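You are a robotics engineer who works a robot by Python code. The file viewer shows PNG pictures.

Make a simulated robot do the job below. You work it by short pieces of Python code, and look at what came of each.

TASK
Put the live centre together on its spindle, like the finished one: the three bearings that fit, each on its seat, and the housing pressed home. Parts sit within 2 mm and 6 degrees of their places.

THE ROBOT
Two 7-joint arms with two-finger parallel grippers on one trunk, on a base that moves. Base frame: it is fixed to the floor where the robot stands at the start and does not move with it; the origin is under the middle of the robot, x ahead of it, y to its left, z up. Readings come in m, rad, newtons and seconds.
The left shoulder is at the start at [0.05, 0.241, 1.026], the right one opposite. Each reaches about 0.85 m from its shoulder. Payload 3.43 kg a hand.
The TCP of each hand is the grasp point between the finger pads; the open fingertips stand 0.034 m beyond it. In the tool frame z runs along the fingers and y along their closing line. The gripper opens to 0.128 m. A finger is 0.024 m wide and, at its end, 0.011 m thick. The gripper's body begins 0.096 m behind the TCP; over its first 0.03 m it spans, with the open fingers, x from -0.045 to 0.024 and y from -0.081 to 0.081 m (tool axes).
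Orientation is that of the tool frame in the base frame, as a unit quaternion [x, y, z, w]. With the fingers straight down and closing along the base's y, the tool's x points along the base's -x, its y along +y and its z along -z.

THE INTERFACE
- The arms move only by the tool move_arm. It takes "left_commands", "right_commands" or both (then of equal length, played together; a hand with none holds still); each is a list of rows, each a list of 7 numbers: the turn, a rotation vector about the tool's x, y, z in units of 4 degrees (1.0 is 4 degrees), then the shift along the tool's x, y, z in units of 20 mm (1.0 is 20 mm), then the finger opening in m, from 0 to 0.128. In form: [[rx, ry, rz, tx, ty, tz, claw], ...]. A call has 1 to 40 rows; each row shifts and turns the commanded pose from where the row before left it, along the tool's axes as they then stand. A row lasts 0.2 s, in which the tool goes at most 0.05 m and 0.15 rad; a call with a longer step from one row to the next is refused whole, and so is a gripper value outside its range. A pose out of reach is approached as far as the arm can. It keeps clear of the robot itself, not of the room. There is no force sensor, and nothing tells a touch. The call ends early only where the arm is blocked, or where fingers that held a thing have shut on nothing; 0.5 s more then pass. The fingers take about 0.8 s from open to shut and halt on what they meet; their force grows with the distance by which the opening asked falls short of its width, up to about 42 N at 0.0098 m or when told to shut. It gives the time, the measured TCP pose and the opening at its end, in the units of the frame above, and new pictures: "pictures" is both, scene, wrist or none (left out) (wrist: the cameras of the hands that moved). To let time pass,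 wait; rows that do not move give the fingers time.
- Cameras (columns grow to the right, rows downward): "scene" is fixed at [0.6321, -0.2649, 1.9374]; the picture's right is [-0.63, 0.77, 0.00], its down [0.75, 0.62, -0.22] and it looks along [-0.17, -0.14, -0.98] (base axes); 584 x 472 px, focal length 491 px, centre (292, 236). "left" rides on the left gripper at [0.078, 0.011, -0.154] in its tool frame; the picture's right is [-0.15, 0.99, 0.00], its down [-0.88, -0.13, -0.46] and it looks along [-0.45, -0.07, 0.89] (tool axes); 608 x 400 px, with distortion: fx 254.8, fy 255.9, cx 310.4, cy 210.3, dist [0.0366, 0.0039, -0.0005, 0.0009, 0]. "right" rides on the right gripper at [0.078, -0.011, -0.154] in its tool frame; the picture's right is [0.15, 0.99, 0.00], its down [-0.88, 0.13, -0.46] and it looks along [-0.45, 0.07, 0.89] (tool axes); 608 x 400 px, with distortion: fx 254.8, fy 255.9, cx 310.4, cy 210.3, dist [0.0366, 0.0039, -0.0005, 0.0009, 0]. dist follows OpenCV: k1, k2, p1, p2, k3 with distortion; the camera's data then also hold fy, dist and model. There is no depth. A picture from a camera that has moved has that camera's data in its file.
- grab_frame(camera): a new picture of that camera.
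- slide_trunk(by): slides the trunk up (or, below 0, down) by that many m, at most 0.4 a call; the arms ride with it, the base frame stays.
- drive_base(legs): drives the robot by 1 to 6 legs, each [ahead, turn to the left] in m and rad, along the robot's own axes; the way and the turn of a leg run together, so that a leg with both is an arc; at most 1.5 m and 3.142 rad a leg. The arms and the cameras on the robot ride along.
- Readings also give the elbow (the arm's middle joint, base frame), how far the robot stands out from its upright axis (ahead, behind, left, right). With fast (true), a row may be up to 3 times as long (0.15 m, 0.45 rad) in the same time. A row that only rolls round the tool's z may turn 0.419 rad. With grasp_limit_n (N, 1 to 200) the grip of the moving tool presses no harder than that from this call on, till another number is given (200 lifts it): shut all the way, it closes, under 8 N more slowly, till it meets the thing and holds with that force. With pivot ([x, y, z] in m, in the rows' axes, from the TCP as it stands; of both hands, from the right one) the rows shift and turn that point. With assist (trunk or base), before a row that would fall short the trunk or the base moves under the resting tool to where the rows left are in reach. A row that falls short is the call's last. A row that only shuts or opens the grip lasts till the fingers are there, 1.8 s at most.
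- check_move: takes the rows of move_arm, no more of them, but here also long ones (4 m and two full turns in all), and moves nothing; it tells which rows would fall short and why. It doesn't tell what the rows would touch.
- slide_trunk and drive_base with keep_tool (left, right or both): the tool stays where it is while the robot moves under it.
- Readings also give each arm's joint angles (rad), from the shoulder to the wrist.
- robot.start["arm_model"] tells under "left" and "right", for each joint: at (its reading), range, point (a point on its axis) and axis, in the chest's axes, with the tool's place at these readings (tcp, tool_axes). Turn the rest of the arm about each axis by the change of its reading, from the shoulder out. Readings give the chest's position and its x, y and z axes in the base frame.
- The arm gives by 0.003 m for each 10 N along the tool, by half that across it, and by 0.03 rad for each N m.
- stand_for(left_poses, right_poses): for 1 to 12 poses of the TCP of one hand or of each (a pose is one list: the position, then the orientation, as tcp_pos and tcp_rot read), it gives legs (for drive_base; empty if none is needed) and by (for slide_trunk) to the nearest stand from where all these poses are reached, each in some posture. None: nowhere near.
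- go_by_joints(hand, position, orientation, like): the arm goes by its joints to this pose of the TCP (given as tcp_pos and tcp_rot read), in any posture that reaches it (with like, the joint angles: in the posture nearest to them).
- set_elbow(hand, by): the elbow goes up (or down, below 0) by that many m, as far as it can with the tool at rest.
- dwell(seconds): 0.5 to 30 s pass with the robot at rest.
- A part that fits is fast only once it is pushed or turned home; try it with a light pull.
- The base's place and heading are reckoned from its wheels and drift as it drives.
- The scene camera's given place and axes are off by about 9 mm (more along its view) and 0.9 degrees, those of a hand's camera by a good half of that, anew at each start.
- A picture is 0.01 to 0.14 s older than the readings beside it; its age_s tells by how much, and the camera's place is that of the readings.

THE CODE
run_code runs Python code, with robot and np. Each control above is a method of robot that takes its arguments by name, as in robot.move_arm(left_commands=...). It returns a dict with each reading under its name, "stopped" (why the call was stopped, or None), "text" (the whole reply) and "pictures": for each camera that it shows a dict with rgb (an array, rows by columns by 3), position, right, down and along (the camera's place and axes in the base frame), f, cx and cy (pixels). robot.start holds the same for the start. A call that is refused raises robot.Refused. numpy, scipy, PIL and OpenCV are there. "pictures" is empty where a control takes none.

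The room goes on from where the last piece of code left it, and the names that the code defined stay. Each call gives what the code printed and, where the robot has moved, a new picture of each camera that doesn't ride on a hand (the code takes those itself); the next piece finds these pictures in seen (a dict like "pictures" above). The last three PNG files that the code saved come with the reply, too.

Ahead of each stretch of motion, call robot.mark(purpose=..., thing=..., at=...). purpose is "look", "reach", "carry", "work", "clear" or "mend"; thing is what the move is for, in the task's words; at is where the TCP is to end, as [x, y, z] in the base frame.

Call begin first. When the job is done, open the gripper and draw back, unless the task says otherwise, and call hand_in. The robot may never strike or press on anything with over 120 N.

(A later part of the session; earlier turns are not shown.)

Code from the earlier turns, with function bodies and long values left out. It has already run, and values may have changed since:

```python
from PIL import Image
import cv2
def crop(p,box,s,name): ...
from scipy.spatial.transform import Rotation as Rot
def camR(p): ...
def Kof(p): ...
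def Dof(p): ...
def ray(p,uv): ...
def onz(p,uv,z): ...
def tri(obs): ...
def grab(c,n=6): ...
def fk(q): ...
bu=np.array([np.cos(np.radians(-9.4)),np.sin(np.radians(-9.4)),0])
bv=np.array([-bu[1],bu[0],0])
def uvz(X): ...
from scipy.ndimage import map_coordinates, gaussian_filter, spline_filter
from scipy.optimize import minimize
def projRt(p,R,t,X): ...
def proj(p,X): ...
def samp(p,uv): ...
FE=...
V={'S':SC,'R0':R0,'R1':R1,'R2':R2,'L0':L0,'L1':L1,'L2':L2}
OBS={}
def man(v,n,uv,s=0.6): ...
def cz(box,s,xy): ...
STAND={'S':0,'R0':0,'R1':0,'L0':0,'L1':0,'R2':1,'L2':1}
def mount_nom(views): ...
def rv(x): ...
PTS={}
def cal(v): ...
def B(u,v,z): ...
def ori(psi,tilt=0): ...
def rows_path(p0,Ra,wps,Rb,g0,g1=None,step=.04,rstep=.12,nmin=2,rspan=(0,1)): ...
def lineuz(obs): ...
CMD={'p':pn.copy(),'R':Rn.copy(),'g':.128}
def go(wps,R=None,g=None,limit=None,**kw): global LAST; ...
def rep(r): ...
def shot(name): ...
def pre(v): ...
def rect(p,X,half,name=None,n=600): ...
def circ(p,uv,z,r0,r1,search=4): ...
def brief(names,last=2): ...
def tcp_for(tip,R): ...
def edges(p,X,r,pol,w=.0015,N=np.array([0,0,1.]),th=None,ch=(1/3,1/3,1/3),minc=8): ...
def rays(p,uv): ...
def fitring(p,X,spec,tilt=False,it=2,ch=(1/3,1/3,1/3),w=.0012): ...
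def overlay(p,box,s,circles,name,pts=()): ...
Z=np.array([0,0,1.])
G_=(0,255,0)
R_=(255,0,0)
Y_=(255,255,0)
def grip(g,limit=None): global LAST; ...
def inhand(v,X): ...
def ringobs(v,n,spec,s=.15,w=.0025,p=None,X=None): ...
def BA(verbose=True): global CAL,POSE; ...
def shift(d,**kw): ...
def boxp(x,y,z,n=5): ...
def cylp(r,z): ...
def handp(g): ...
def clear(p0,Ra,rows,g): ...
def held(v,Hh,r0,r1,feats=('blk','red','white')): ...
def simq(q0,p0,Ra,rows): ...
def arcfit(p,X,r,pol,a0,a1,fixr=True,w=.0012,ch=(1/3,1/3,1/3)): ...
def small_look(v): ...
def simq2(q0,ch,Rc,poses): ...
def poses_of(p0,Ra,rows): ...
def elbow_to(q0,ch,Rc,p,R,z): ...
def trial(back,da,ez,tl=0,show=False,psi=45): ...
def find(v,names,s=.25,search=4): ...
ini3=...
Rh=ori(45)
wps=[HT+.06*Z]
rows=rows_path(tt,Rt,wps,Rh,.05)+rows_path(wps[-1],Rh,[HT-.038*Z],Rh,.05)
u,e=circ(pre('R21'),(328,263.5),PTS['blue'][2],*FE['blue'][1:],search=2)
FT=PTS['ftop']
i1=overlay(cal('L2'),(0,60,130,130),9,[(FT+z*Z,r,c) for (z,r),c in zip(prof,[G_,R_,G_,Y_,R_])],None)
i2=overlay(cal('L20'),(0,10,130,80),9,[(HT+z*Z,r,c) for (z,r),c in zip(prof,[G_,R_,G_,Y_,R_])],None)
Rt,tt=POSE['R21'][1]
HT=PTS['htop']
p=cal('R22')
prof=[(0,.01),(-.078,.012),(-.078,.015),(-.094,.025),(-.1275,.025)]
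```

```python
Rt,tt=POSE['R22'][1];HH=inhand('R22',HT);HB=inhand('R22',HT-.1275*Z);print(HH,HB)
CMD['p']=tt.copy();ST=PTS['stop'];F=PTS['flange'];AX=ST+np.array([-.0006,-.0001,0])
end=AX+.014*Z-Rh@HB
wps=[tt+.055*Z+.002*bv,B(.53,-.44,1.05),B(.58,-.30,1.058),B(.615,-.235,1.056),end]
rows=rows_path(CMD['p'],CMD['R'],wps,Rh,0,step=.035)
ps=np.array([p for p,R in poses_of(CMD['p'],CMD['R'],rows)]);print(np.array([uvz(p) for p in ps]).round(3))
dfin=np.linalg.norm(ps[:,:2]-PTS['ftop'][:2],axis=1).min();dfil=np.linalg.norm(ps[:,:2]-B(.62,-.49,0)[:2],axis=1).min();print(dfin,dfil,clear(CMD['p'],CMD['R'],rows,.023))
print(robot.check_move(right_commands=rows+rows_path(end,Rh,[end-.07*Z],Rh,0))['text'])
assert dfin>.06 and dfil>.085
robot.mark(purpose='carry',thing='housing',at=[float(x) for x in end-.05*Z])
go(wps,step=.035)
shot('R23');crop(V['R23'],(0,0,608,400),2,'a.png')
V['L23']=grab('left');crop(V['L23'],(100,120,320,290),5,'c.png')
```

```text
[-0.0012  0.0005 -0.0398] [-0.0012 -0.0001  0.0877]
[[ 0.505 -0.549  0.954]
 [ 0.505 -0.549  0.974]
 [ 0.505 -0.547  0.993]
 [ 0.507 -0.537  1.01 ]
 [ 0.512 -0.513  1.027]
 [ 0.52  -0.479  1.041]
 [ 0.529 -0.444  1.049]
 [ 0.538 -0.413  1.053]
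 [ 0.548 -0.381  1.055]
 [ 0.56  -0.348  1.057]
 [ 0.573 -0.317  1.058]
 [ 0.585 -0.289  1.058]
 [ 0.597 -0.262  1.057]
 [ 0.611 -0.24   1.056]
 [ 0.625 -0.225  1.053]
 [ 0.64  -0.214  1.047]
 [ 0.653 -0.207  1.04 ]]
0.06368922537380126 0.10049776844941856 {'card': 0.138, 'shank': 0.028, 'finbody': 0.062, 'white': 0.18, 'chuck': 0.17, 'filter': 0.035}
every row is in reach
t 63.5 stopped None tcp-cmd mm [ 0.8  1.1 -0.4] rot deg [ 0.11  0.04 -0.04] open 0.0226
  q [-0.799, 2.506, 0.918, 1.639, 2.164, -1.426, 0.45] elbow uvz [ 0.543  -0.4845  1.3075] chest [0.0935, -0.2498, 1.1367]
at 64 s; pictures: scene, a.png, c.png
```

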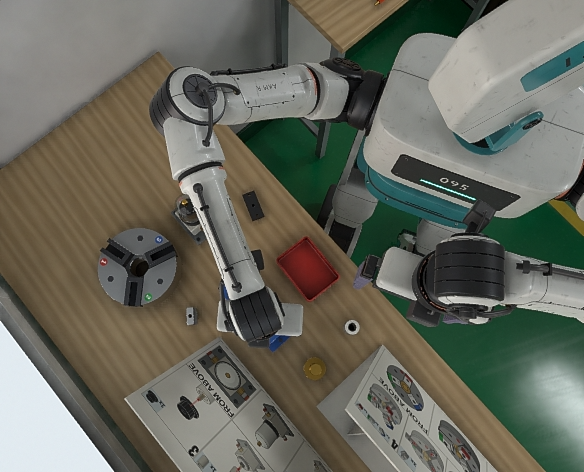

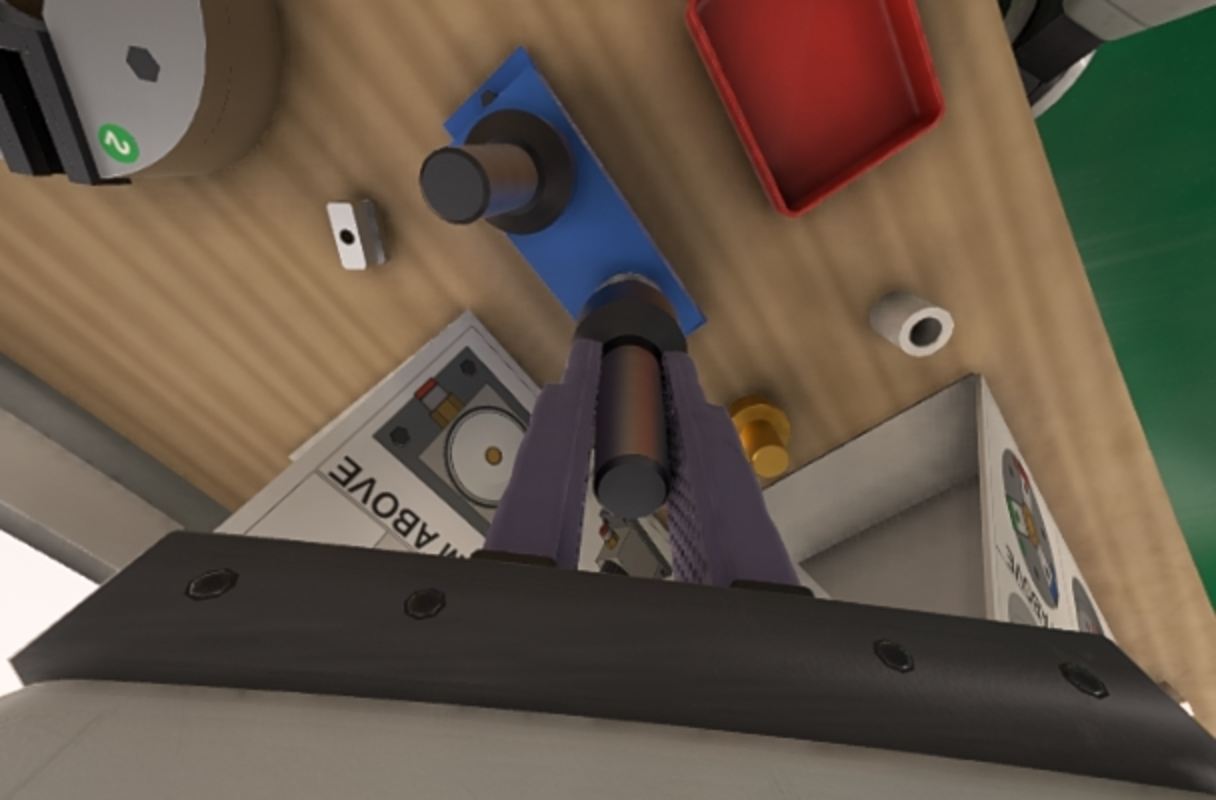

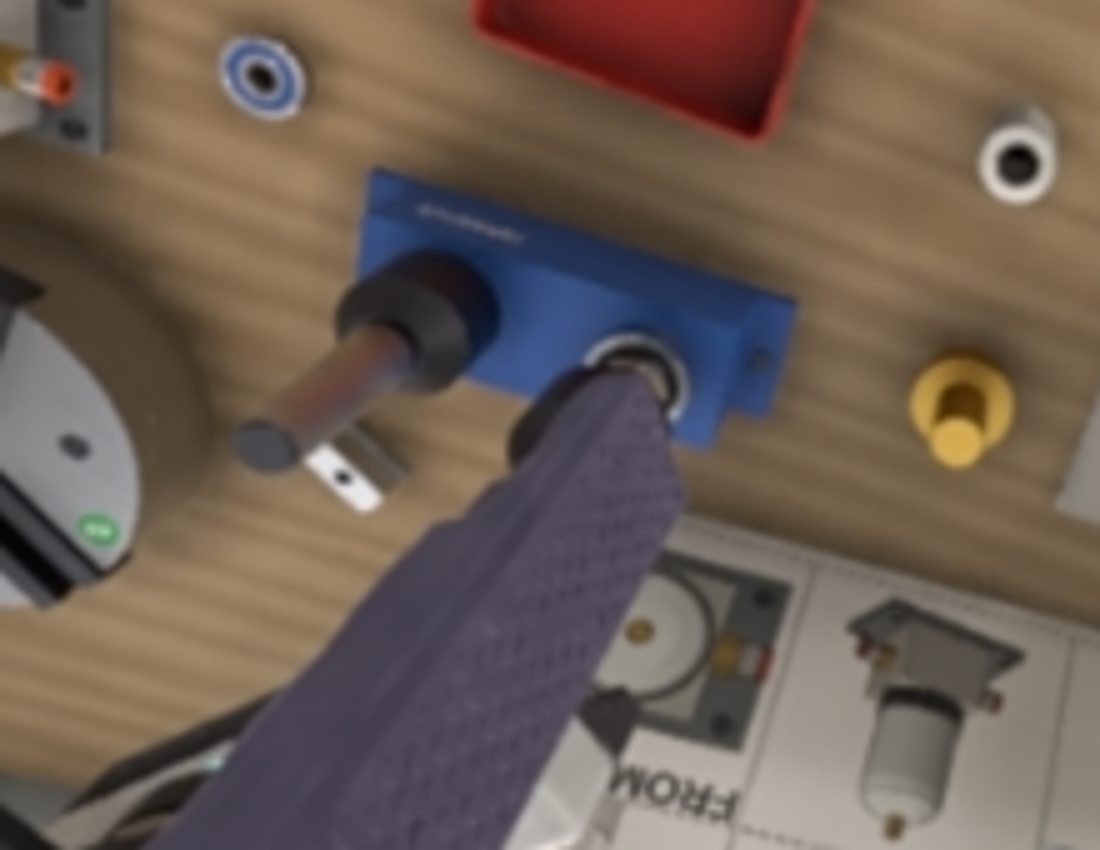

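```python
def hshift(v,ref='R22'):
    out=[]
    for box in [(297,226,336,252),(296,146,334,176)]:
        a=cv2.GaussianBlur(V[ref]['rgb'].astype(np.float32).mean(2),(0,0),.7);b=cv2.GaussianBlur(V[v]['rgb'].astype(np.float32).mean(2),(0,0),.7)
        g=lambda x:np.sqrt(np.hypot(cv2.Sobel(x,-1,1,0),cv2.Sobel(x,-1,0,1)))
        a,b=g(a),g(b);yy,xx=np.mgrid[box[1]:box[3],box[0]:box[2]];A=a[yy,xx].ravel()
        f=lambda d:-np.corrcoef(A,map_coordinates(b,[yy+d[1],xx+d[0]],order=3).ravel())[0,1]
        s=minimize(f,[0,0],method='Nelder-Mead',options={'initial_simplex':[[0,0],[.8,0],[0,.8]],'xatol':.02});out.append((s.x.round(2),round(-s.fun,2)))
    return out
def hlook(v):
    global AX
    find(v,['blk','white','h3'],.15);find(v,['l2'],.3);brief([],1);ringobs(v,'ftop',[(.00995,0)],.3,w=.0007);brief(['stop','ftop'],1)
    Rt,tt=POSE[v][1];ST=PTS['stop'];F=PTS['flange'];AX=ST+np.array([-.0006,-.0001,0]);p=cal(v)
    top=tt+Rt@HH;bot=tt+Rt@HB
    ft=fitring(p,top,[(.00995,0)],w=.0006)
    print('bottom-axis',((bot-AX)*1e3)[:2],'top-axis',((top-AX)*1e3)[:2],'above home',(top[2]-PTS['ftop'][2])*1e3,'top fit',(ft[0]-top)*1e3,ft[1],'img shift',hshift(v))
    ax=(bot-top)/.1275
    overlay(p,(265,115,365,290),6,[(top-z*ax,r,c) for (z,r),c in zip(prof,[G_,R_,G_,Y_,R_])]+[(AX-.022*Z,.021,(0,255,255))],'b.png')
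    return tt,top,bot
print('ref top fit',(fitring(cal('R22'),HT,[(.00995,0)],w=.0006)[0]-HT)*1e3)
tt,top,bot=hlook('R23')
d=AX-bot;d[2]=PTS['flange'][2]+.0155-bot[2];print(d)
assert np.hypot(*d[:2])<.004
CMD['p']=tt.copy()
go([tt+[d[0],d[1],-.012],tt+d],step=.012)
shot('R24');tt,top,bot=hlook('R24');crop(V['R24'],(0,0,608,400),2,'a.png')
```

```text
ref top fit [0.2894 0.1048 0.    ]
R23 blk [173.1 118. ] [-0.2  0.1] 3.3
R23 white [462.1 165.7] [-0.7  0.2] 17.9
R23 h3 [71.  31.6] [0.5 0.1] 4.8
R23 l2 [58.6 71.4] [0.3 0. ] 15.2
R23 4 rms 0.04 [] [-0.1  0.1  0.4 -0.1  0.3  0.3]
R [-3.9 -8.7  3.1 -1.8  1.6  5.4] +- [1.2 1.1 0.8 0.3 0.4 0.6]
('st', 0) [-6.5 -3.6  8.7  0.1 -0.  -0.1] +- [0.8 0.8 1.6 0.4 0.5 0.5]
('st', 1) [ 0.8 -0.8 -7.  -0.2  0.1  0.2] +- [0.5 0.6 1.  0.3 0.5 0.5]
R23 ftop [227.09  93.18] [19.92] 0.09
R23 5 rms 0.05 [] [-0.1  0.5  0.4 -0.   0.3  0.4]
R [-3.8 -8.7  3.1 -1.8  1.6  5.4] +- [1.2 1.1 0.8 0.3 0.4 0.6]
('st', 0) [-6.6 -3.7  8.7  0.1 -0.  -0.1] +- [0.8 0.8 1.6 0.4 0.5 0.5]
('st', 1) [ 0.7 -0.8 -7.  -0.2  0.1  0.1] +- [0.4 0.6 1.  0.3 0.5 0.4]
('p', 'ftop') [ 598.3 -392.9 1027.7] +- [0.4 0.4 0.7]
('p', 'stop') [ 612.1 -309.9  938. ] +- [0.5 0.5 0.8]
bottom-axis [0.664  0.0139] top-axis [0.2443 0.4436] above home 51.56103456096428 top fit [0.2539 0.0669 0.    ] [20.1311] img shift [(array([ 0.18, -0.2 ]), np.float64(0.91)), (array([ 0.1 , -0.09]), np.float64(0.96))]
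[-0.0007 -0.     -0.0326]
t 64.7 stopped None tcp-cmd mm [-0.   1.3 -0.6] rot deg [ 0.11  0.04 -0.04] open 0.0226
  q [-0.841, 2.499, 0.888, 1.684, 2.122, -1.347, 0.473] elbow uvz [ 0.5473 -0.4826  1.2957] chest [0.0935, -0.2498, 1.1367]
R24 blk [157.2 123. ] [-0.7 -1.3] 6.1
R24 white [478.4 175.3] [-0.  -1.7] 20.4
R24 h3 [33.3 24.4] [-1.2 -2.1] 5.8
R24 l2 [21.5 70.4] [-1.  -1.7] 18.1
R24 4 rms 0.05 [] [ 0.9 -0.6 -0.4  0.4  0.9  0.3]
R [-3.5 -8.6  3.1 -1.8  1.7  5.4] +- [1.1 1.1 0.8 0.3 0.4 0.6]
('st', 0) [-6.7 -4.   9.1  0.1 -0.  -0.1] +- [0.8 0.8 1.5 0.4 0.5 0.5]
('st', 1) [ 0.3 -1.2 -6.4 -0.2  0.1  0.1] +- [0.4 0.5 0.8 0.3 0.5 0.4]
R24 ftop [205.21  98.19] [19.98] 0.1
R24 5 rms 0.07 [] [ 1.6 -0.6 -0.3  0.4  0.7  0.2]
R [-3.5 -8.4  3.1 -1.9  1.7  5.4] +- [1.1 1.1 0.8 0.3 0.4 0.6]
('st', 0) [-6.7 -3.9  9.1  0.1 -0.  -0.1] +- [0.8 0.8 1.5 0.4 0.5 0.5]
('st', 1) [ 0.3 -1.  -6.5 -0.2 -0.   0.1] +- [0.4 0.5 0.8 0.3 0.5 0.4]
('p', 'ftop') [ 598.1 -392.8 1027.7] +- [0.4 0.3 0.7]
('p', 'stop') [ 611.8 -309.9  938. ] +- [0.4 0.4 0.8]
bottom-axis [ 0.3707 -0.0313] top-axis [0.0832 0.4408] above home 17.947797217487516 top fit [0.3092 0.0459 0.    ] [20.0903] img shift [(array([ 0.05, -0.16]), np.float64(0.91)), (array([ 0.06, -0.08]), np.float64(0.95))]
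at 65 s; pictures: scene, b.png, a.png
```

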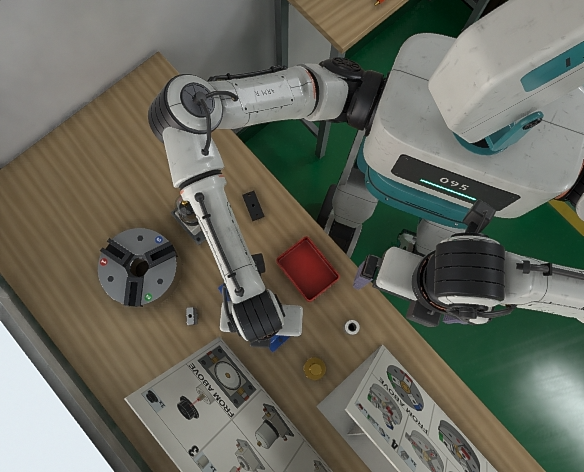

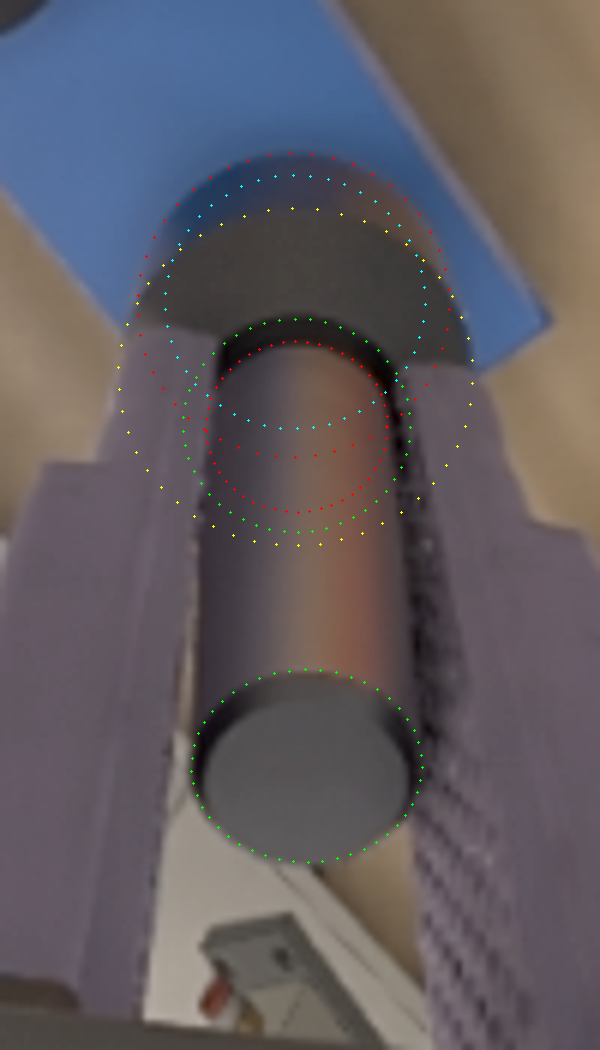

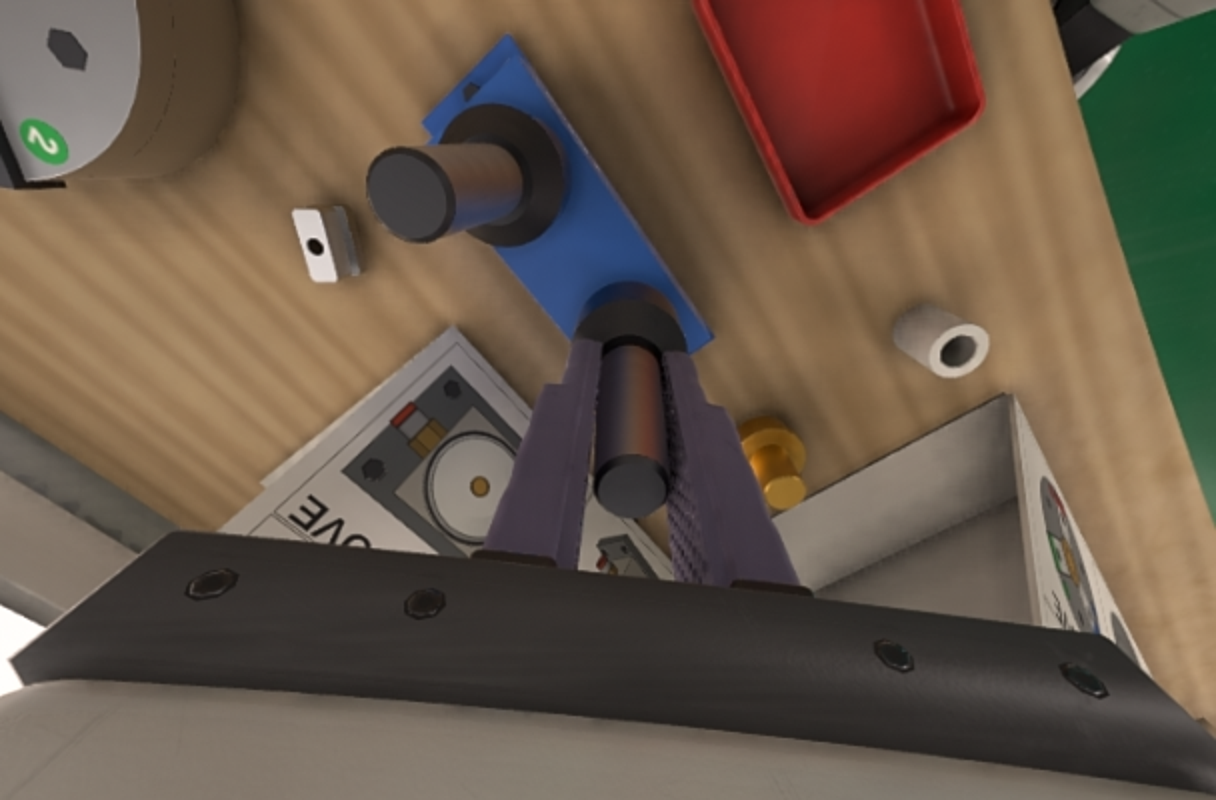

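```python
CMD['p']=tt.copy();home=tt+[-.0004,0,-.018]
robot.mark(purpose='work',thing='housing',at=[float(x) for x in home])
go([tt+[-.0004,0,-.002],home-.002*Z],step=.004)
shot('R25');tt,top,bot=hlook('R25');print('tcp-cmd',(tt-CMD['p'])*1e3)
```

```text
t 66.3 stopped None tcp-cmd mm [-0.5  0.3  2.1] rot deg [-0.04 -0.25 -0.26] open 0.0226
  q [-0.864, 2.498, 0.871, 1.709, 2.098, -1.304, 0.489] elbow uvz [ 0.55   -0.4798  1.2931] chest [0.0936, -0.2498, 1.1367]
R25 blk [146.8 125.6] [ 0.6 -0.1] 7.3
R25 white [488.4 181.6] [ 1.  -0.1] 19.7
R25 h3 out of view
R25 l2 out of view
R25 2 rms 0.02 [] [-0.4 -0.5 -0.2  0.3 -0.2 -0.2]
R [-3.5 -8.3  3.1 -1.9  1.7  5.4] +- [1.1 1.1 0.8 0.3 0.4 0.6]
('st', 0) [-6.8 -4.   9.1  0.1 -0.  -0.1] +- [0.8 0.8 1.5 0.4 0.5 0.5]
('st', 1) [ 0.2 -1.  -6.4 -0.2 -0.   0.1] +- [0.3 0.4 0.7 0.3 0.5 0.4]
R25 ftop [186.68 102.11] [19.94] 0.16
R25 3 rms 0.04 [] [ 0.  -0.6 -0.2  0.3 -0.3 -0.2]
R [-3.5 -8.2  3.1 -1.9  1.7  5.4] +- [1.1 1.  0.8 0.3 0.4 0.6]
('st', 0) [-6.8 -4.   9.1  0.1 -0.  -0.1] +- [0.8 0.8 1.5 0.4 0.5 0.5]
('st', 1) [ 0.2 -1.  -6.4 -0.2 -0.1  0.1] +- [0.3 0.4 0.7 0.3 0.4 0.4]
('p', 'ftop') [ 598.  -392.7 1027.7] +- [0.3 0.3 0.7]
('p', 'stop') [ 611.6 -309.8  938.1] +- [0.4 0.4 0.8]
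bottom-axis [-0.0185  0.3401] top-axis [-0.5748  0.7317] above home -0.04970810000726189 top fit [0.1967 0.0478 0.    ] [20.1834] img shift [(array([ 0.14, -0.33]), np.float64(0.91)), (array([ 0.04, -0.12]), np.float64(0.95))]
tcp-cmd [-0.3027  0.4058  2.0262]
at 66 s; pictures: scene, b.png
```

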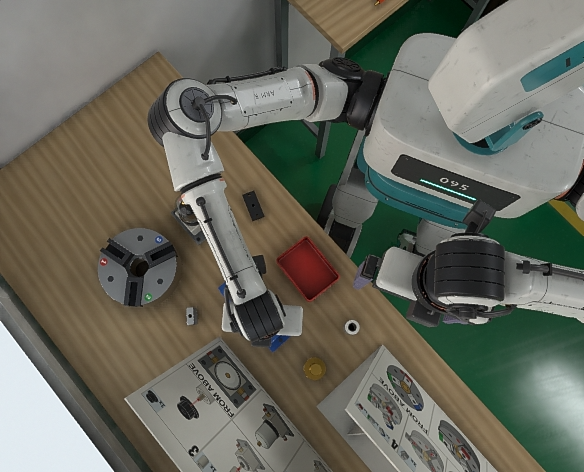

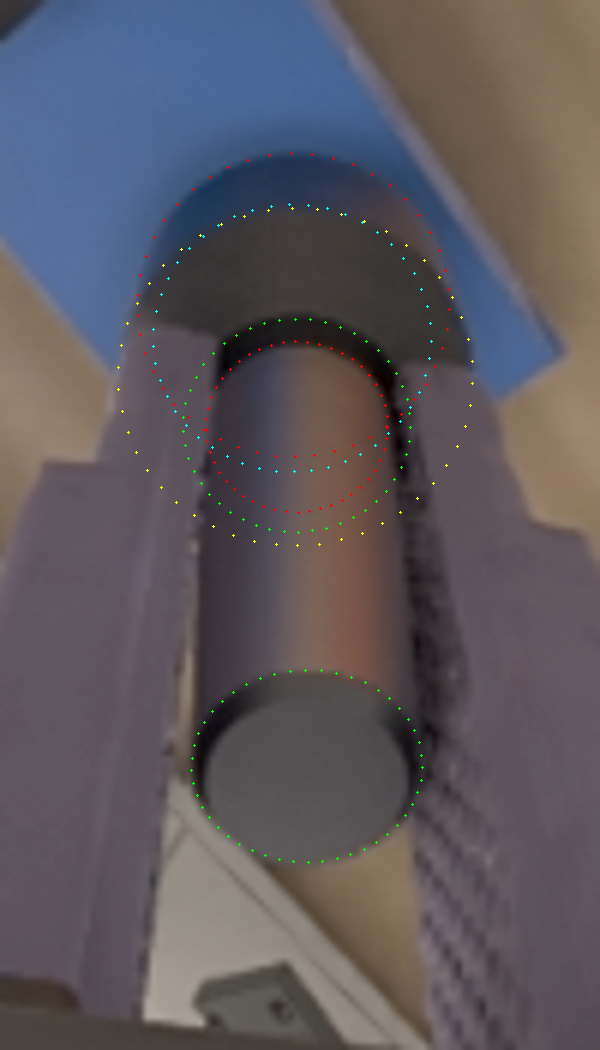

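```python
t25=tt.copy()
go([CMD['p']-.011*Z],step=.004)
shot('R26');tt,top,bot=hlook('R26');print('tcp-cmd',(tt-CMD['p'])*1e3,'moved',(tt-t25)*1e3)
```

```text
t 67.3 stopped None tcp-cmd mm [-0.2  1.2 13. ] rot deg [ 0.03 -0.47 -0.15] open 0.0226
  q [-0.869, 2.498, 0.869, 1.707, 2.094, -1.297, 0.487] elbow uvz [ 0.5487 -0.4813  1.2942] chest [0.0921, -0.2497, 1.1365]
R26 blk [146.4 125.2] [-0.6 -0.3] 5.4
R26 white [489.7 181.5] [ 0.1 -0.3] 22.8
R26 h3 out of view
R26 l2 out of view
R26 2 rms 0.03 [] [ 0.2 -0.1 -0.3  0.   0.4 -0.2]
R [-3.6 -8.1  3.1 -1.9  1.6  5.4] +- [1.1 1.  0.8 0.3 0.4 0.6]
('st', 0) [-6.8 -4.   9.2  0.1 -0.  -0.1] +- [0.8 0.8 1.5 0.4 0.5 0.5]
('st', 1) [ 0.1 -1.  -6.2 -0.1 -0.1  0.1] +- [0.3 0.4 0.7 0.2 0.4 0.4]
R26 ftop [185.34 102.47] [19.9] 0.19
R26 3 rms 0.07 [] [-0.4 -0.4 -0.5 -0.1  0.7 -0.2]
R [-3.7 -8.3  3.1 -1.9  1.6  5.4] +- [1.1 1.  0.8 0.3 0.4 0.6]
('st', 0) [-6.8 -4.   9.2  0.1 -0.  -0.1] +- [0.8 0.8 1.5 0.4 0.5 0.5]
('st', 1) [ 0.1 -1.1 -6.2 -0.1 -0.   0.1] +- [0.3 0.4 0.7 0.2 0.4 0.4]
('p', 'ftop') [ 598.  -392.8 1027.8] +- [0.3 0.3 0.7]
('p', 'stop') [ 611.6 -309.8  938.2] +- [0.3 0.4 0.8]
bottom-axis [0.6146 0.5117] top-axis [-0.4846  0.563 ] above home -1.1582274031936013 top fit [0.4925 0.13   0.    ] [20.1685] img shift [(array([-0.07,  0.15]), np.float64(0.92)), (array([ 0.01, -0.13]), np.float64(0.95))]
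tcp-cmd [-0.0472  0.3327 12.0236] moved [ 0.2556 -0.0731 -1.0026]
at 67 s; pictures: scene, b.png
```

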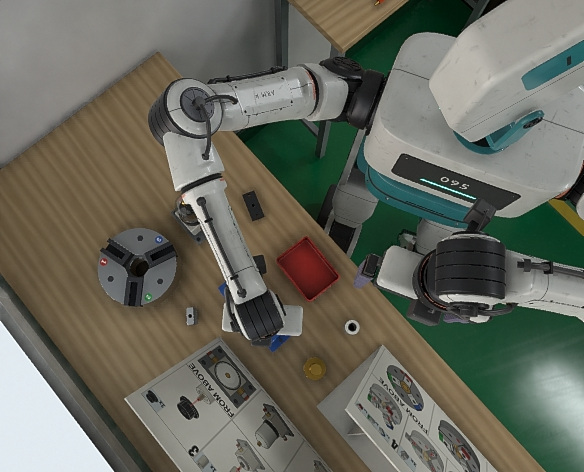

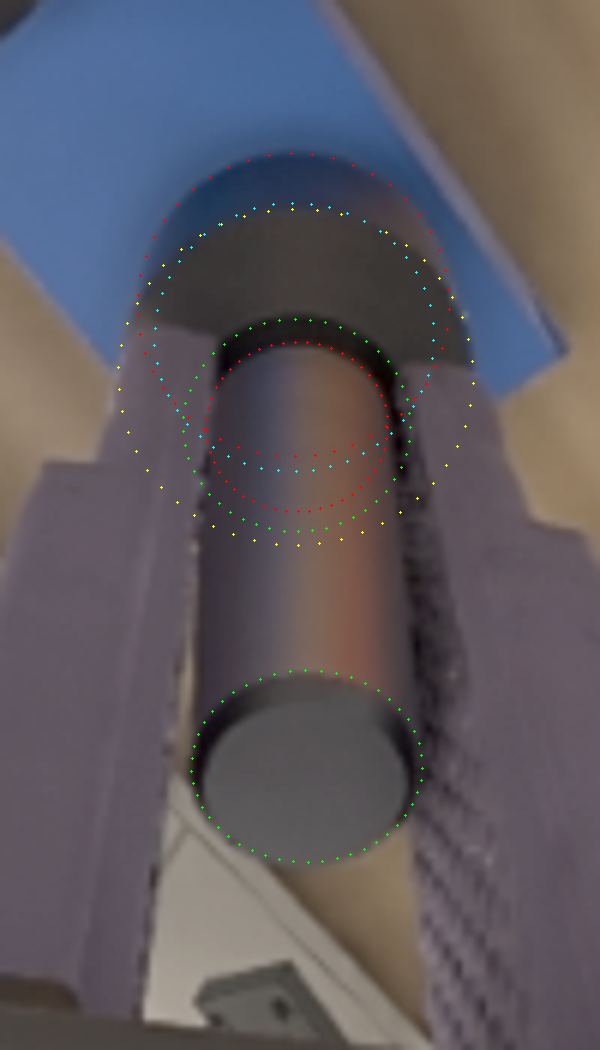

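```python
t26=tt.copy()
go([CMD['p']+.0155*Z],step=.005)
shot('R27');tt,top,bot=hlook('R27');print('tcp-cmd',(tt-CMD['p'])*1e3,'vs pressed',(tt-t26)*1e3,'vs first stop',(tt-t25)*1e3)
for v in ['R25','R26','R27']: print(v,{n:OBS[v][n][0].round(2).tolist() for n in OBS[v]})
```

```text
t 68.7 stopped None tcp-cmd mm [-1.1  0.3  1.2] rot deg [ 0.    0.   -0.15] open 0.0226
  q [-0.859, 2.498, 0.869, 1.707, 2.105, -1.309, 0.487] elbow uvz [ 0.5487 -0.4803  1.2928] chest [0.0937, -0.2492, 1.1361]
R27 blk [148.4 127.1] [-0.2 -1. ] 5.5
R27 white [486.9 182.2] [-0.2 -1.1] 22.8
R27 h3 out of view
R27 l2 out of view
R27 2 rms 0.02 [] [ 0.8 -0.6 -0.2  0.3  0.5  0.5]
R [-3.7 -8.2  3.1 -1.9  1.6  5.4] +- [1.1 1.  0.8 0.3 0.4 0.6]
('st', 0) [-6.8 -4.   9.2  0.1 -0.  -0.1] +- [0.8 0.8 1.5 0.4 0.5 0.5]
('st', 1) [ 0.1 -1.2 -6.1 -0.  -0.   0.1] +- [0.3 0.4 0.6 0.2 0.4 0.4]
R27 ftop [189.5  104.45] [20.03] 0.14
R27 3 rms 0.08 [] [ 1.4 -0.4 -0.1  0.4  0.2  0.5]
R [-3.6 -8.1  3.1 -1.9  1.6  5.4] +- [1.1 1.  0.8 0.3 0.4 0.6]
('st', 0) [-6.8 -4.   9.2  0.1 -0.  -0.1] +- [0.8 0.8 1.5 0.4 0.5 0.5]
('st', 1) [ 0.  -1.1 -6.1 -0.1 -0.1  0.1] +- [0.3 0.4 0.6 0.2 0.4 0.4]
('p', 'ftop') [ 598.  -392.8 1027.9] +- [0.3 0.3 0.7]
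('p', 'stop') [ 611.6 -309.8  938.2] +- [0.3 0.4 0.8]
bottom-axis [-1.0747 -0.6719] top-axis [-1.2832  0.0567] above home 1.8118161286773127 top fit [0.1812 0.2123 0.    ] [19.4262] img shift [(array([ 0.95, -4.45]), np.float64(0.89)), (array([ 0.05, -0.08]), np.float64(0.93))]
tcp-cmd [-1.1884 -0.3777 -0.4524] vs pressed [-1.1413 -0.7104  3.024 ] vs first stop [-0.8857 -0.7835  2.0214]
R25 {'blk': [146.83, 125.62], 'white': [488.39, 181.61], 'ftop': [186.68, 102.11]}
R26 {'blk': [146.39, 125.15], 'white': [489.73, 181.46], 'ftop': [185.34, 102.47]}
R27 {'blk': [148.44, 127.09], 'white': [486.87, 182.23], 'ftop': [189.5, 104.45]}
at 69 s; pictures: scene, b.png
```

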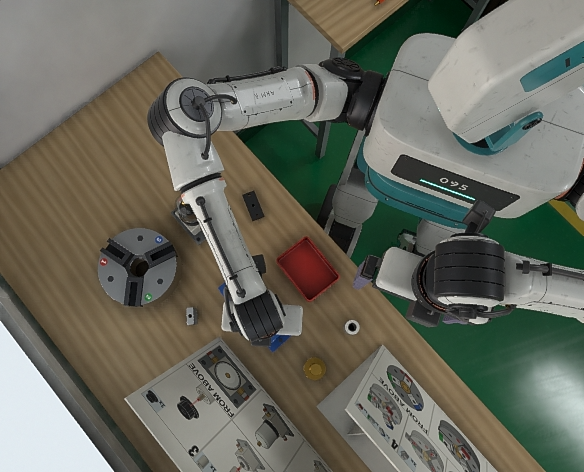

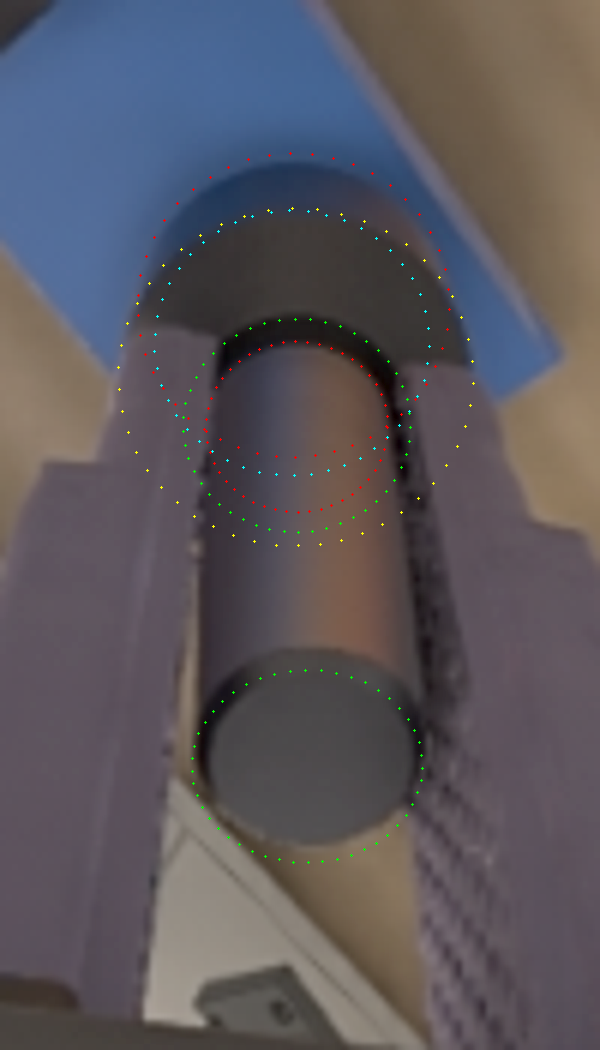

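```python
def hpose(v,show=True):
    Rt,tt=POSE[v][1];p=cal(v);top=tt+Rt@HH;bot=tt+Rt@HB;ax=(bot-top)/.1275
    o=p['position'];b=np.arctan2(o[1]-top[1],o[0]-top[0]);R=camR(p)
    def score(X,r,a0,a1):
        th=b+np.radians(np.linspace(a0,a1,80));D=np.c_[np.cos(th),np.sin(th),0*th]
        return np.sqrt(np.linalg.norm(samp(p,projRt(p,R,o,X+(r+.0003)*D))-samp(p,projRt(p,R,o,X+(r-.0003)*D)),axis=1)+.5).mean()
    def best(X,r,a0,a1,w):
        g=np.arange(-w,w+1e-9,.0004);d=max([(i,j) for i in g for j in g],key=lambda d:score(X+[d[0],d[1],0],r,a0,a1))
        s=minimize(lambda d:-score(X+[d[0]*1e-3,d[1]*1e-3,0],r,a0,a1),np.array(d)*1e3,method='Nelder-Mead',options={'initial_simplex':np.array(d)*1e3+np.array([[0,0],[.2,0],[0,.2]])});return X+[s.x[0]*1e-3,s.x[1]*1e-3,0]
    T=best(top,.00995,-180,180,.004);M=best(top+.094*ax,.025,-75,75,.002);Bm=best(bot,.025,-60,60,.003)
    print(v,'in tool: top',Rt.T@(T-top)*1e3,'mid',Rt.T@(M-top-.094*ax)*1e3,'bot',Rt.T@(Bm-bot)*1e3)
    print('   vs axis: top',(T-AX)[:2]*1e3,'mid',(M-AX)[:2]*1e3,'bot',(Bm-AX)[:2]*1e3,'z above home',(T[2]-PTS['ftop'][2])*1e3)
    if show: overlay(p,(265,115,365,290),6,[(T,.00995,G_),(M,.025,Y_),(Bm,.025,R_)],'b.png')
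    return T,M,Bm
for v in ['R24','R25','R26','R27']: T,M,Bm=hpose(v)
V['L27']=grab('left',10);crop(V['L27'],(160,150,270,230),10,'a.png')
```

```text
R24 in tool: top [-0.2682 -0.1946 -0.0001] mid [ 0.1116 -0.0024  0.    ] bot [0.0389 0.0863 0.    ]
   vs axis: top [0.4473 0.4182] mid [0.2213 0.0052] bot [ 0.2979 -0.004 ] z above home 17.935442724194452
R25 in tool: top [-0.182  -0.1367  0.0004] mid [ 0.1034 -0.0195 -0.0002] bot [ 0.0358  0.1541 -0.0001]
   vs axis: top [-0.3373  0.7181] mid [-0.2336  0.3607] bot [-0.1364  0.4394] z above home -0.06271387413159246
R26 in tool: top [-0.5198 -0.2126  0.0038] mid [ 0.153  -0.0323 -0.001 ] bot [ 0.2114  0.1586 -0.0016]
   vs axis: top [0.0686 0.7063] mid [0.2272 0.4102] bot [0.3569 0.5134] z above home -1.171836742456689
R27 in tool: top [ 2.1137 -0.1491  0.004 ] mid [-0.3716 -0.059  -0.0006] bot [-1.3848  0.1148 -0.0027]
   vs axis: top [-2.9121 -1.2985] mid [-0.7934 -0.3114] bot [-0.0175  0.2298] z above home 1.8118161286773127
at 69 s; pictures: b.png, a.png
```

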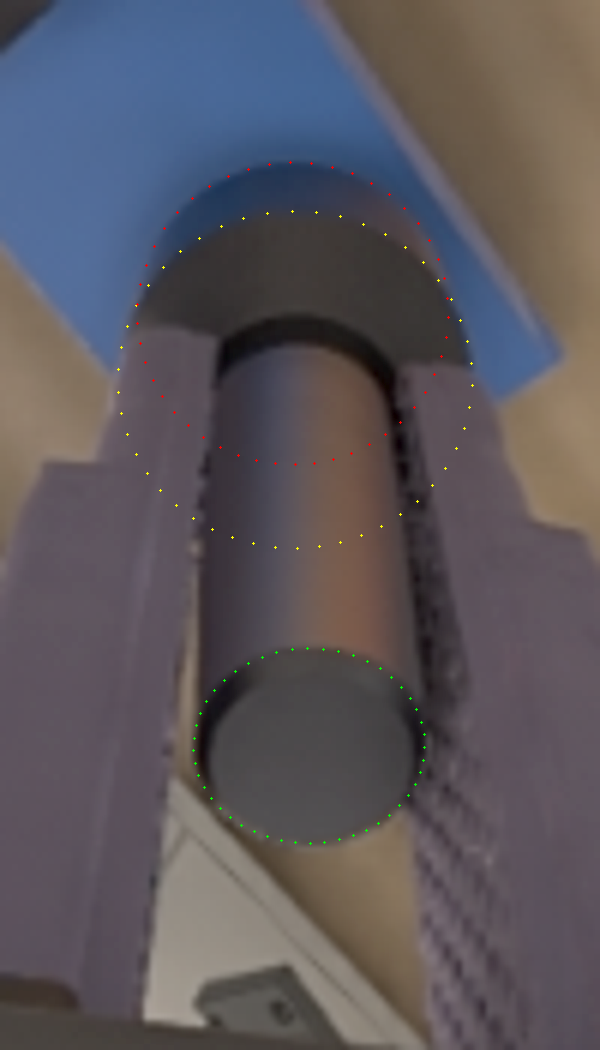

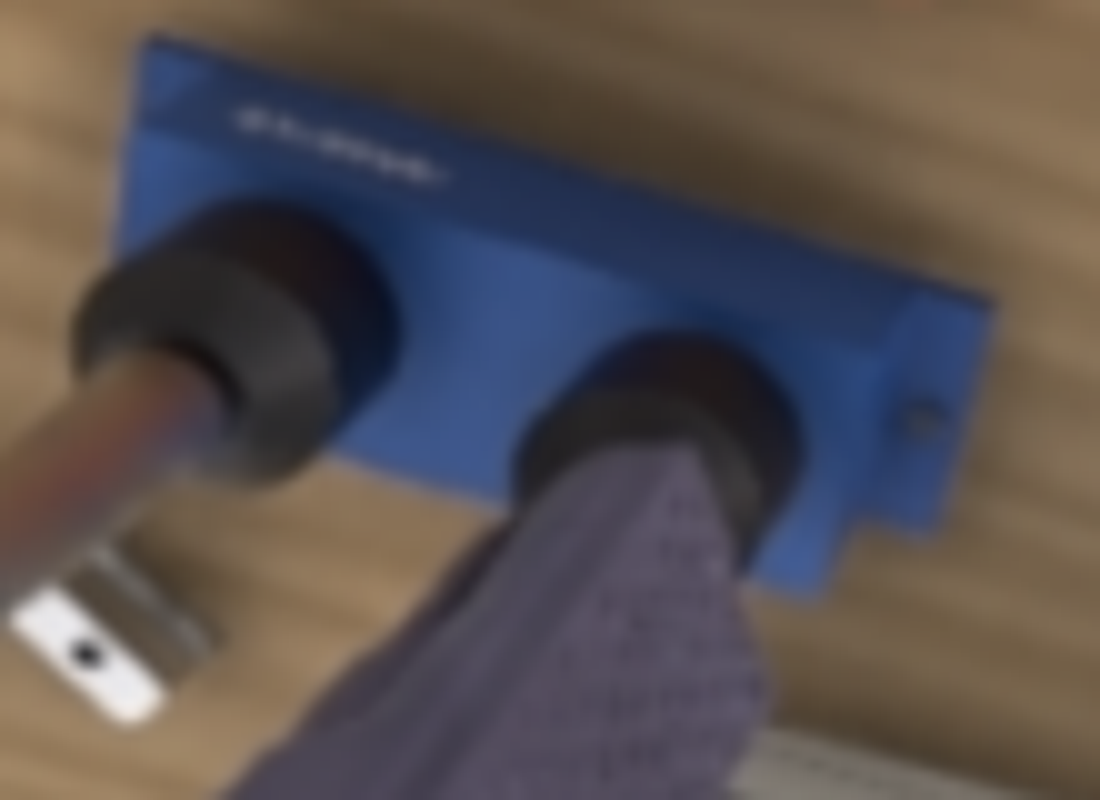

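```python
Rt,tt=POSE['R27'][1];CMD['p']=tt.copy()
lat=np.array([.0011,.0005,0])
robot.mark(purpose='work',thing='housing',at=[float(x) for x in tt+lat+.03*Z])
go([tt+lat+.002*Z,tt+lat+.03*Z],step=.006)
shot('R28');tt,top,bot=hlook('R28');print('tcp-cmd',(tt-CMD['p'])*1e3);T,M,Bm=hpose('R28')
V['L28']=grab('left',10);crop(V['L28'],(160,150,270,230),10,'a.png')
```

```text
t 70.3 stopped None tcp-cmd mm [0.5 1.  2.2] rot deg [ 0.    0.   -0.29] open 0.0226
  q [-0.815, 2.506, 0.894, 1.663, 2.149, -1.379, 0.459] elbow uvz [ 0.5449 -0.4837  1.3047] chest [0.0936, -0.2491, 1.1362]
R28 blk [165.  120.3] [ 0.6 -0.8] 5.0
R28 white [470.5 170.4] [ 0.4 -0.9] 18.1
R28 h3 [52.2 27.4] [ 0.8 -0.9] 5.5
R28 l2 [40.  70.4] [ 1.  -0.8] 17.1
R28 4 rms 0.04 [] [ 0.  -1.1 -0.3  0.4  0.3  0.5]
R [-3.6 -8.1  3.  -1.9  1.6  5.4] +- [1.1 1.  0.8 0.3 0.4 0.6]
('st', 0) [-6.9 -4.1  9.3  0.1 -0.  -0.1] +- [0.8 0.8 1.5 0.4 0.5 0.5]
('st', 1) [-0.  -1.1 -6.  -0.1 -0.1  0.1] +- [0.3 0.4 0.6 0.2 0.4 0.4]
R28 ftop [216.81  94.81] [19.89] 0.15
R28 5 rms 0.07 [] [ 0.4 -1.4 -0.3  0.4  0.1  0.5]
R [-3.6 -8.   3.1 -1.9  1.6  5.4] +- [1.1 1.  0.8 0.3 0.4 0.6]
('st', 0) [-6.9 -4.1  9.3  0.1 -0.  -0.1] +- [0.8 0.8 1.5 0.4 0.5 0.5]
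('st', 1) [-0.  -1.1 -6.  -0.  -0.1  0.1] +- [0.3 0.4 0.6 0.2 0.4 0.4]
('p', 'ftop') [ 597.9 -392.7 1027.8] +- [0.3 0.3 0.7]
('p', 'stop') [ 611.5 -309.8  938.2] +- [0.3 0.4 0.8]
bottom-axis [0.8139 0.1063] top-axis [0.7099 0.6434] above home 33.51701305016164 top fit [-0.6138 -0.5322  0.    ] [20.1709] img shift [(array([ 0.47, -1.97]), np.float64(0.88)), (array([0.05, 0.01]), np.float64(0.94))]
tcp-cmd [0.7753 0.1859 1.6814]
R28 in tool: top [ 0.761  -0.1383  0.0012] mid [-0.043  -0.0689 -0.0001] bot [-0.5903  0.059  -0.0009]
   vs axis: top [0.1733 0.0863] mid [0.8617 0.2166] bot [1.2583 0.4992] z above home 33.51701305016164
at 70 s; pictures: scene, b.png, a.png
```

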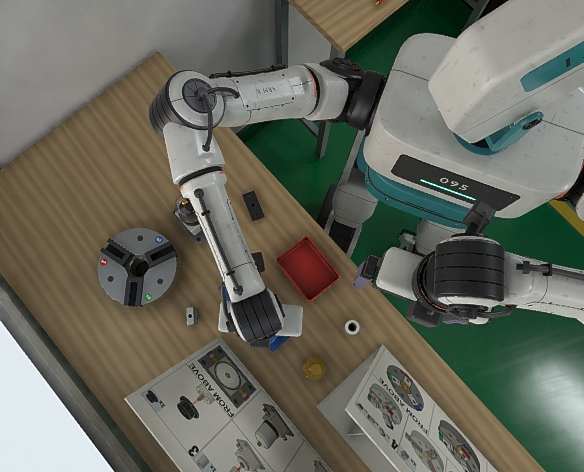

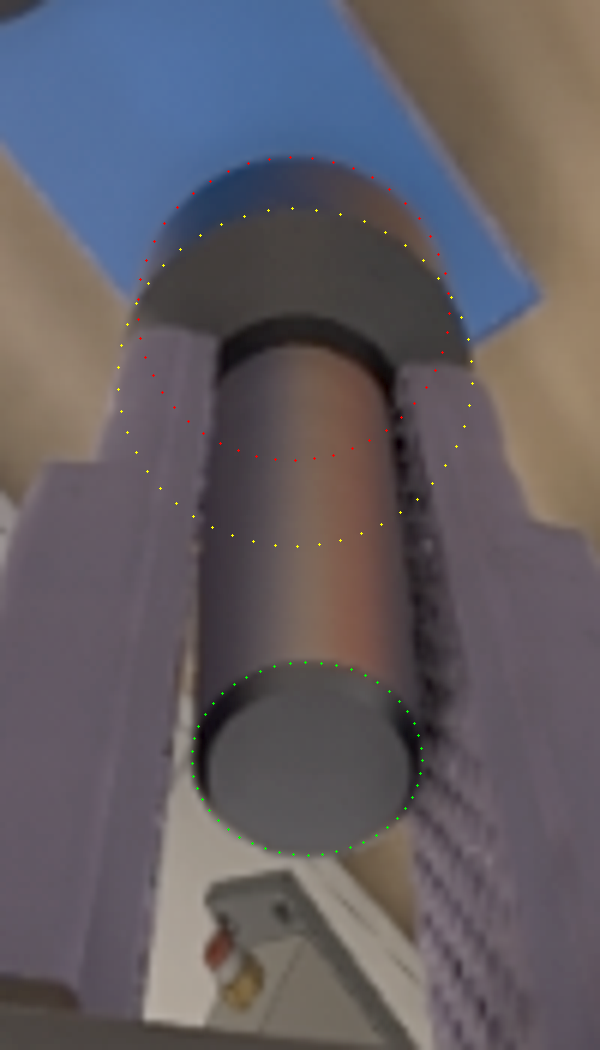

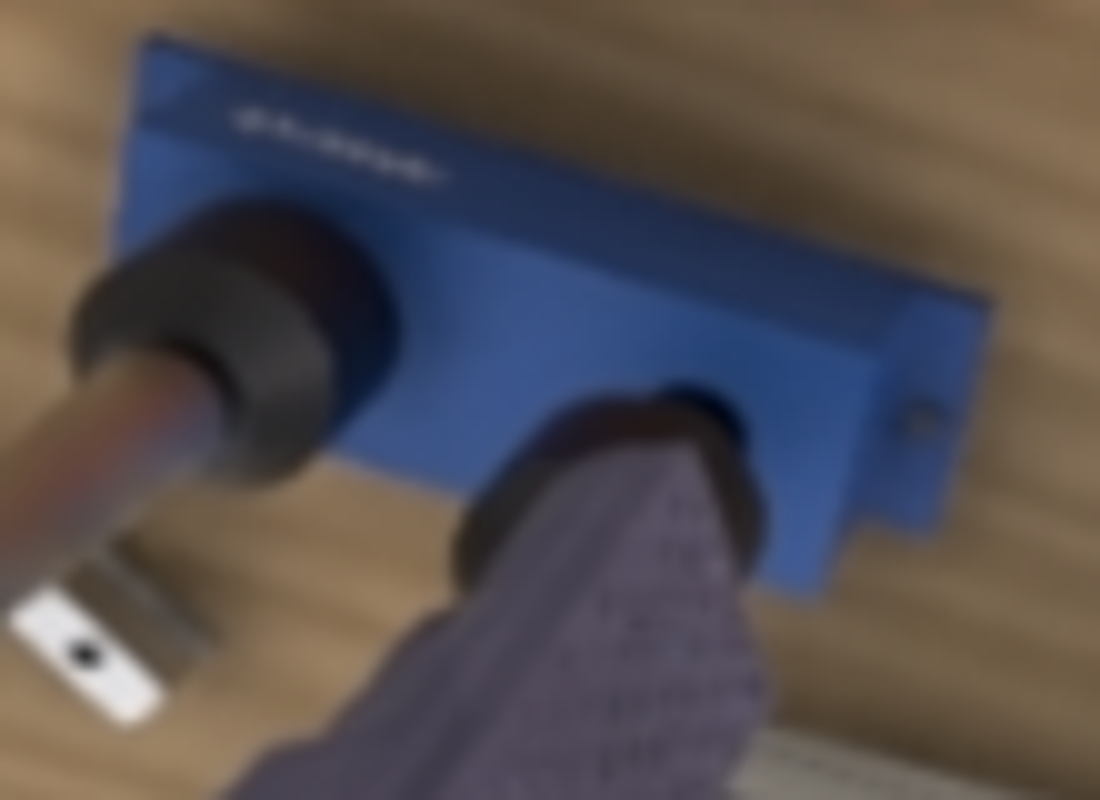

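```python
for v in ['L23','L28']:
    STAND[v]=2;OBS[v]={};find(v,['blue','white','pl','h3','blk'],.3,3)
brief([],2)
F=PTS['flange'];ST=PTS['stop'];AX=ST+np.array([-.0006,-.0001,0])
cs=[(F+.012*Z,.021,Y_),(F-.004*Z,.0125,G_)]
Image.fromarray(np.hstack([overlay(cal(v),(200,175,250,220),12,cs,None) for v in ['L23','L28']])).save('a.png')
```

```text
L23 blue [151.8 135. ] [-0.5 -0.7] 8.7
L23 white [303.2 152.4] [ 0.  -0.4] 10.0
L23 pl [125.6  73.6] [-0.8 -0.8] 1.7
L23 h3 [114.4 208.9] [-0.7 -0.4] 3.5
L23 blk [168.2 215. ] [-0.4 -0.5] 7.1
L28 blue [151.8 134.9] [-0.5 -0.8] 5.5
L28 white [303.1 152.4] [-0.  -0.3] 7.0
L28 pl [125.6  73.6] [-0.7 -0.7] 1.6
L28 h3 [114.4 208.8] [-0.7 -0.4] 3.4
L28 blk [168.1 215. ] [-0.4 -0.5] 6.4
L23 5 rms 0.10 [] [ 0.5 -0.6  0.4  0.2  0.1 -0.2]
L28 5 rms 0.09 [] [ 0.4 -0.5  0.5  0.2  0.1 -0.1]
R [-3.6 -8.2  3.1 -1.9  1.6  5.4] +- [1.  1.  0.8 0.3 0.4 0.6]
('st', 0) [-7.1 -4.   9.1  0.1 -0.1 -0.1] +- [0.7 0.7 1.4 0.4 0.5 0.5]
('st', 1) [-0.  -1.1 -6.1 -0.  -0.1  0.2] +- [0.2 0.3 0.6 0.2 0.4 0.4]
at 70 s; pictures: a.png
```

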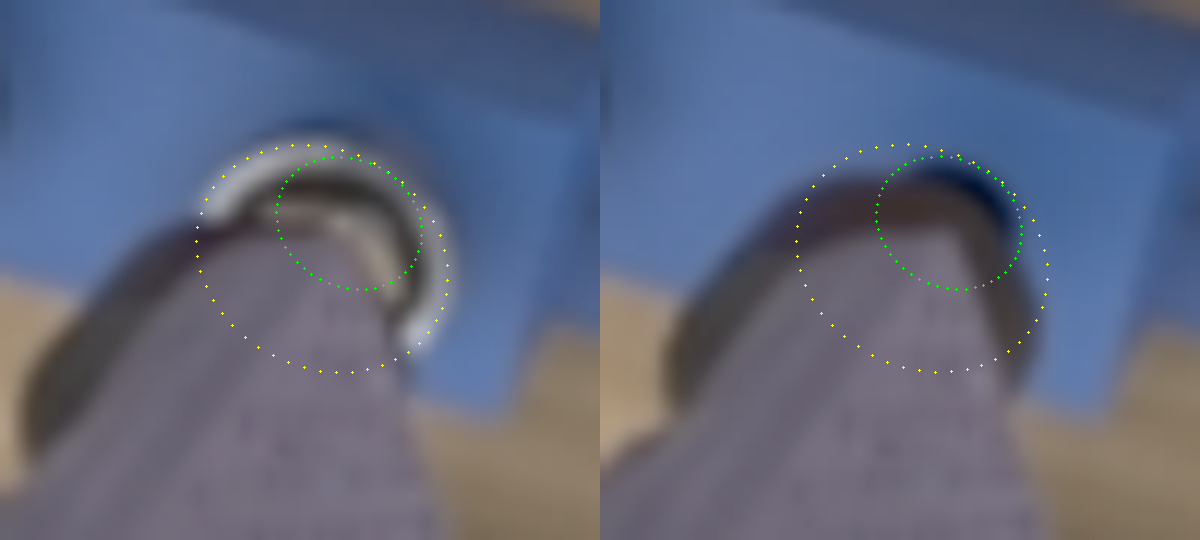

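```python
Rt,tt=POSE['R28'][1];CMD['p']=tt.copy();lat=np.array([-.0009,-.0005,0])
robot.mark(purpose='carry',thing='live centre',at=[float(x) for x in tt+lat-.034*Z])
go([tt+lat-.004*Z,tt+lat-.0365*Z],step=.006)
shot('R29');tt,top,bot=hlook('R29');print('tcp-cmd',(tt-CMD['p'])*1e3);T,M,Bm=hpose('R29')
```

```text
t 72.1 stopped None tcp-cmd mm [1.4 2.1 2.9] rot deg [ 0.    0.   -0.15] open 0.0226
  q [-0.864, 2.505, 0.862, 1.702, 2.105, -1.3, 0.482] elbow uvz [ 0.5488 -0.4779  1.2941] chest [0.0935, -0.2492, 1.1362]
R29 blk [146.6 125.5] [-1.2 -0.1] 6.5
R29 white [489.3 181.4] [-1.9  0.1] 21.6
R29 h3 out of view
R29 l2 out of view
R29 2 rms 0.03 [] [ 0.8  0.9  0.8 -0.5  0.6  0.4]
R [-3.7 -8.2  3.1 -1.9  1.6  5.4] +- [1.  1.  0.8 0.3 0.4 0.6]
('st', 0) [-7.1 -4.   9.1  0.1 -0.1 -0.1] +- [0.7 0.7 1.4 0.4 0.5 0.5]
('st', 1) [ 0.1 -1.  -6.2 -0.1 -0.1  0.1] +- [0.2 0.3 0.6 0.2 0.4 0.4]
R29 ftop [186.84 100.01] [20.01] 0.1
R29 3 rms 0.07 [] [ 1.4  0.5  0.8 -0.6  0.4  0.4]
R [-3.7 -8.2  3.1 -1.9  1.6  5.4] +- [1.  1.  0.8 0.3 0.4 0.6]
('st', 0) [-7.1 -4.   9.1  0.1 -0.1 -0.1] +- [0.7 0.7 1.4 0.4 0.5 0.5]
('st', 1) [ 0.1 -1.  -6.2 -0.  -0.2  0.1] +- [0.2 0.3 0.6 0.2 0.4 0.4]
('p', 'ftop') [ 598.  -392.7 1027.9] +- [0.3 0.3 0.6]
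('p', 'stop') [ 611.6 -309.8  938.2] +- [0.3 0.4 0.8]
bottom-axis [0.5733 0.3166] top-axis [0.4606 0.9091] above home -0.8942396474691527 top fit [-0.1525 -0.2603  0.    ] [20.2381] img shift [(array([ 0.23, -1.14]), np.float64(0.9)), (array([ 0.06, -0.11]), np.float64(0.96))]
tcp-cmd [0.7772 0.7744 2.0822]
R29 in tool: top [ 0.2977 -0.205   0.0005] mid [ 0.0521 -0.0217  0.0001] bot [-0.2735  0.095  -0.0005]
   vs axis: top [0.3387 0.5688] mid [0.5141 0.4242] bot [0.7397 0.5534] z above home -0.8942396474691527
at 72 s; pictures: scene, b.png
```

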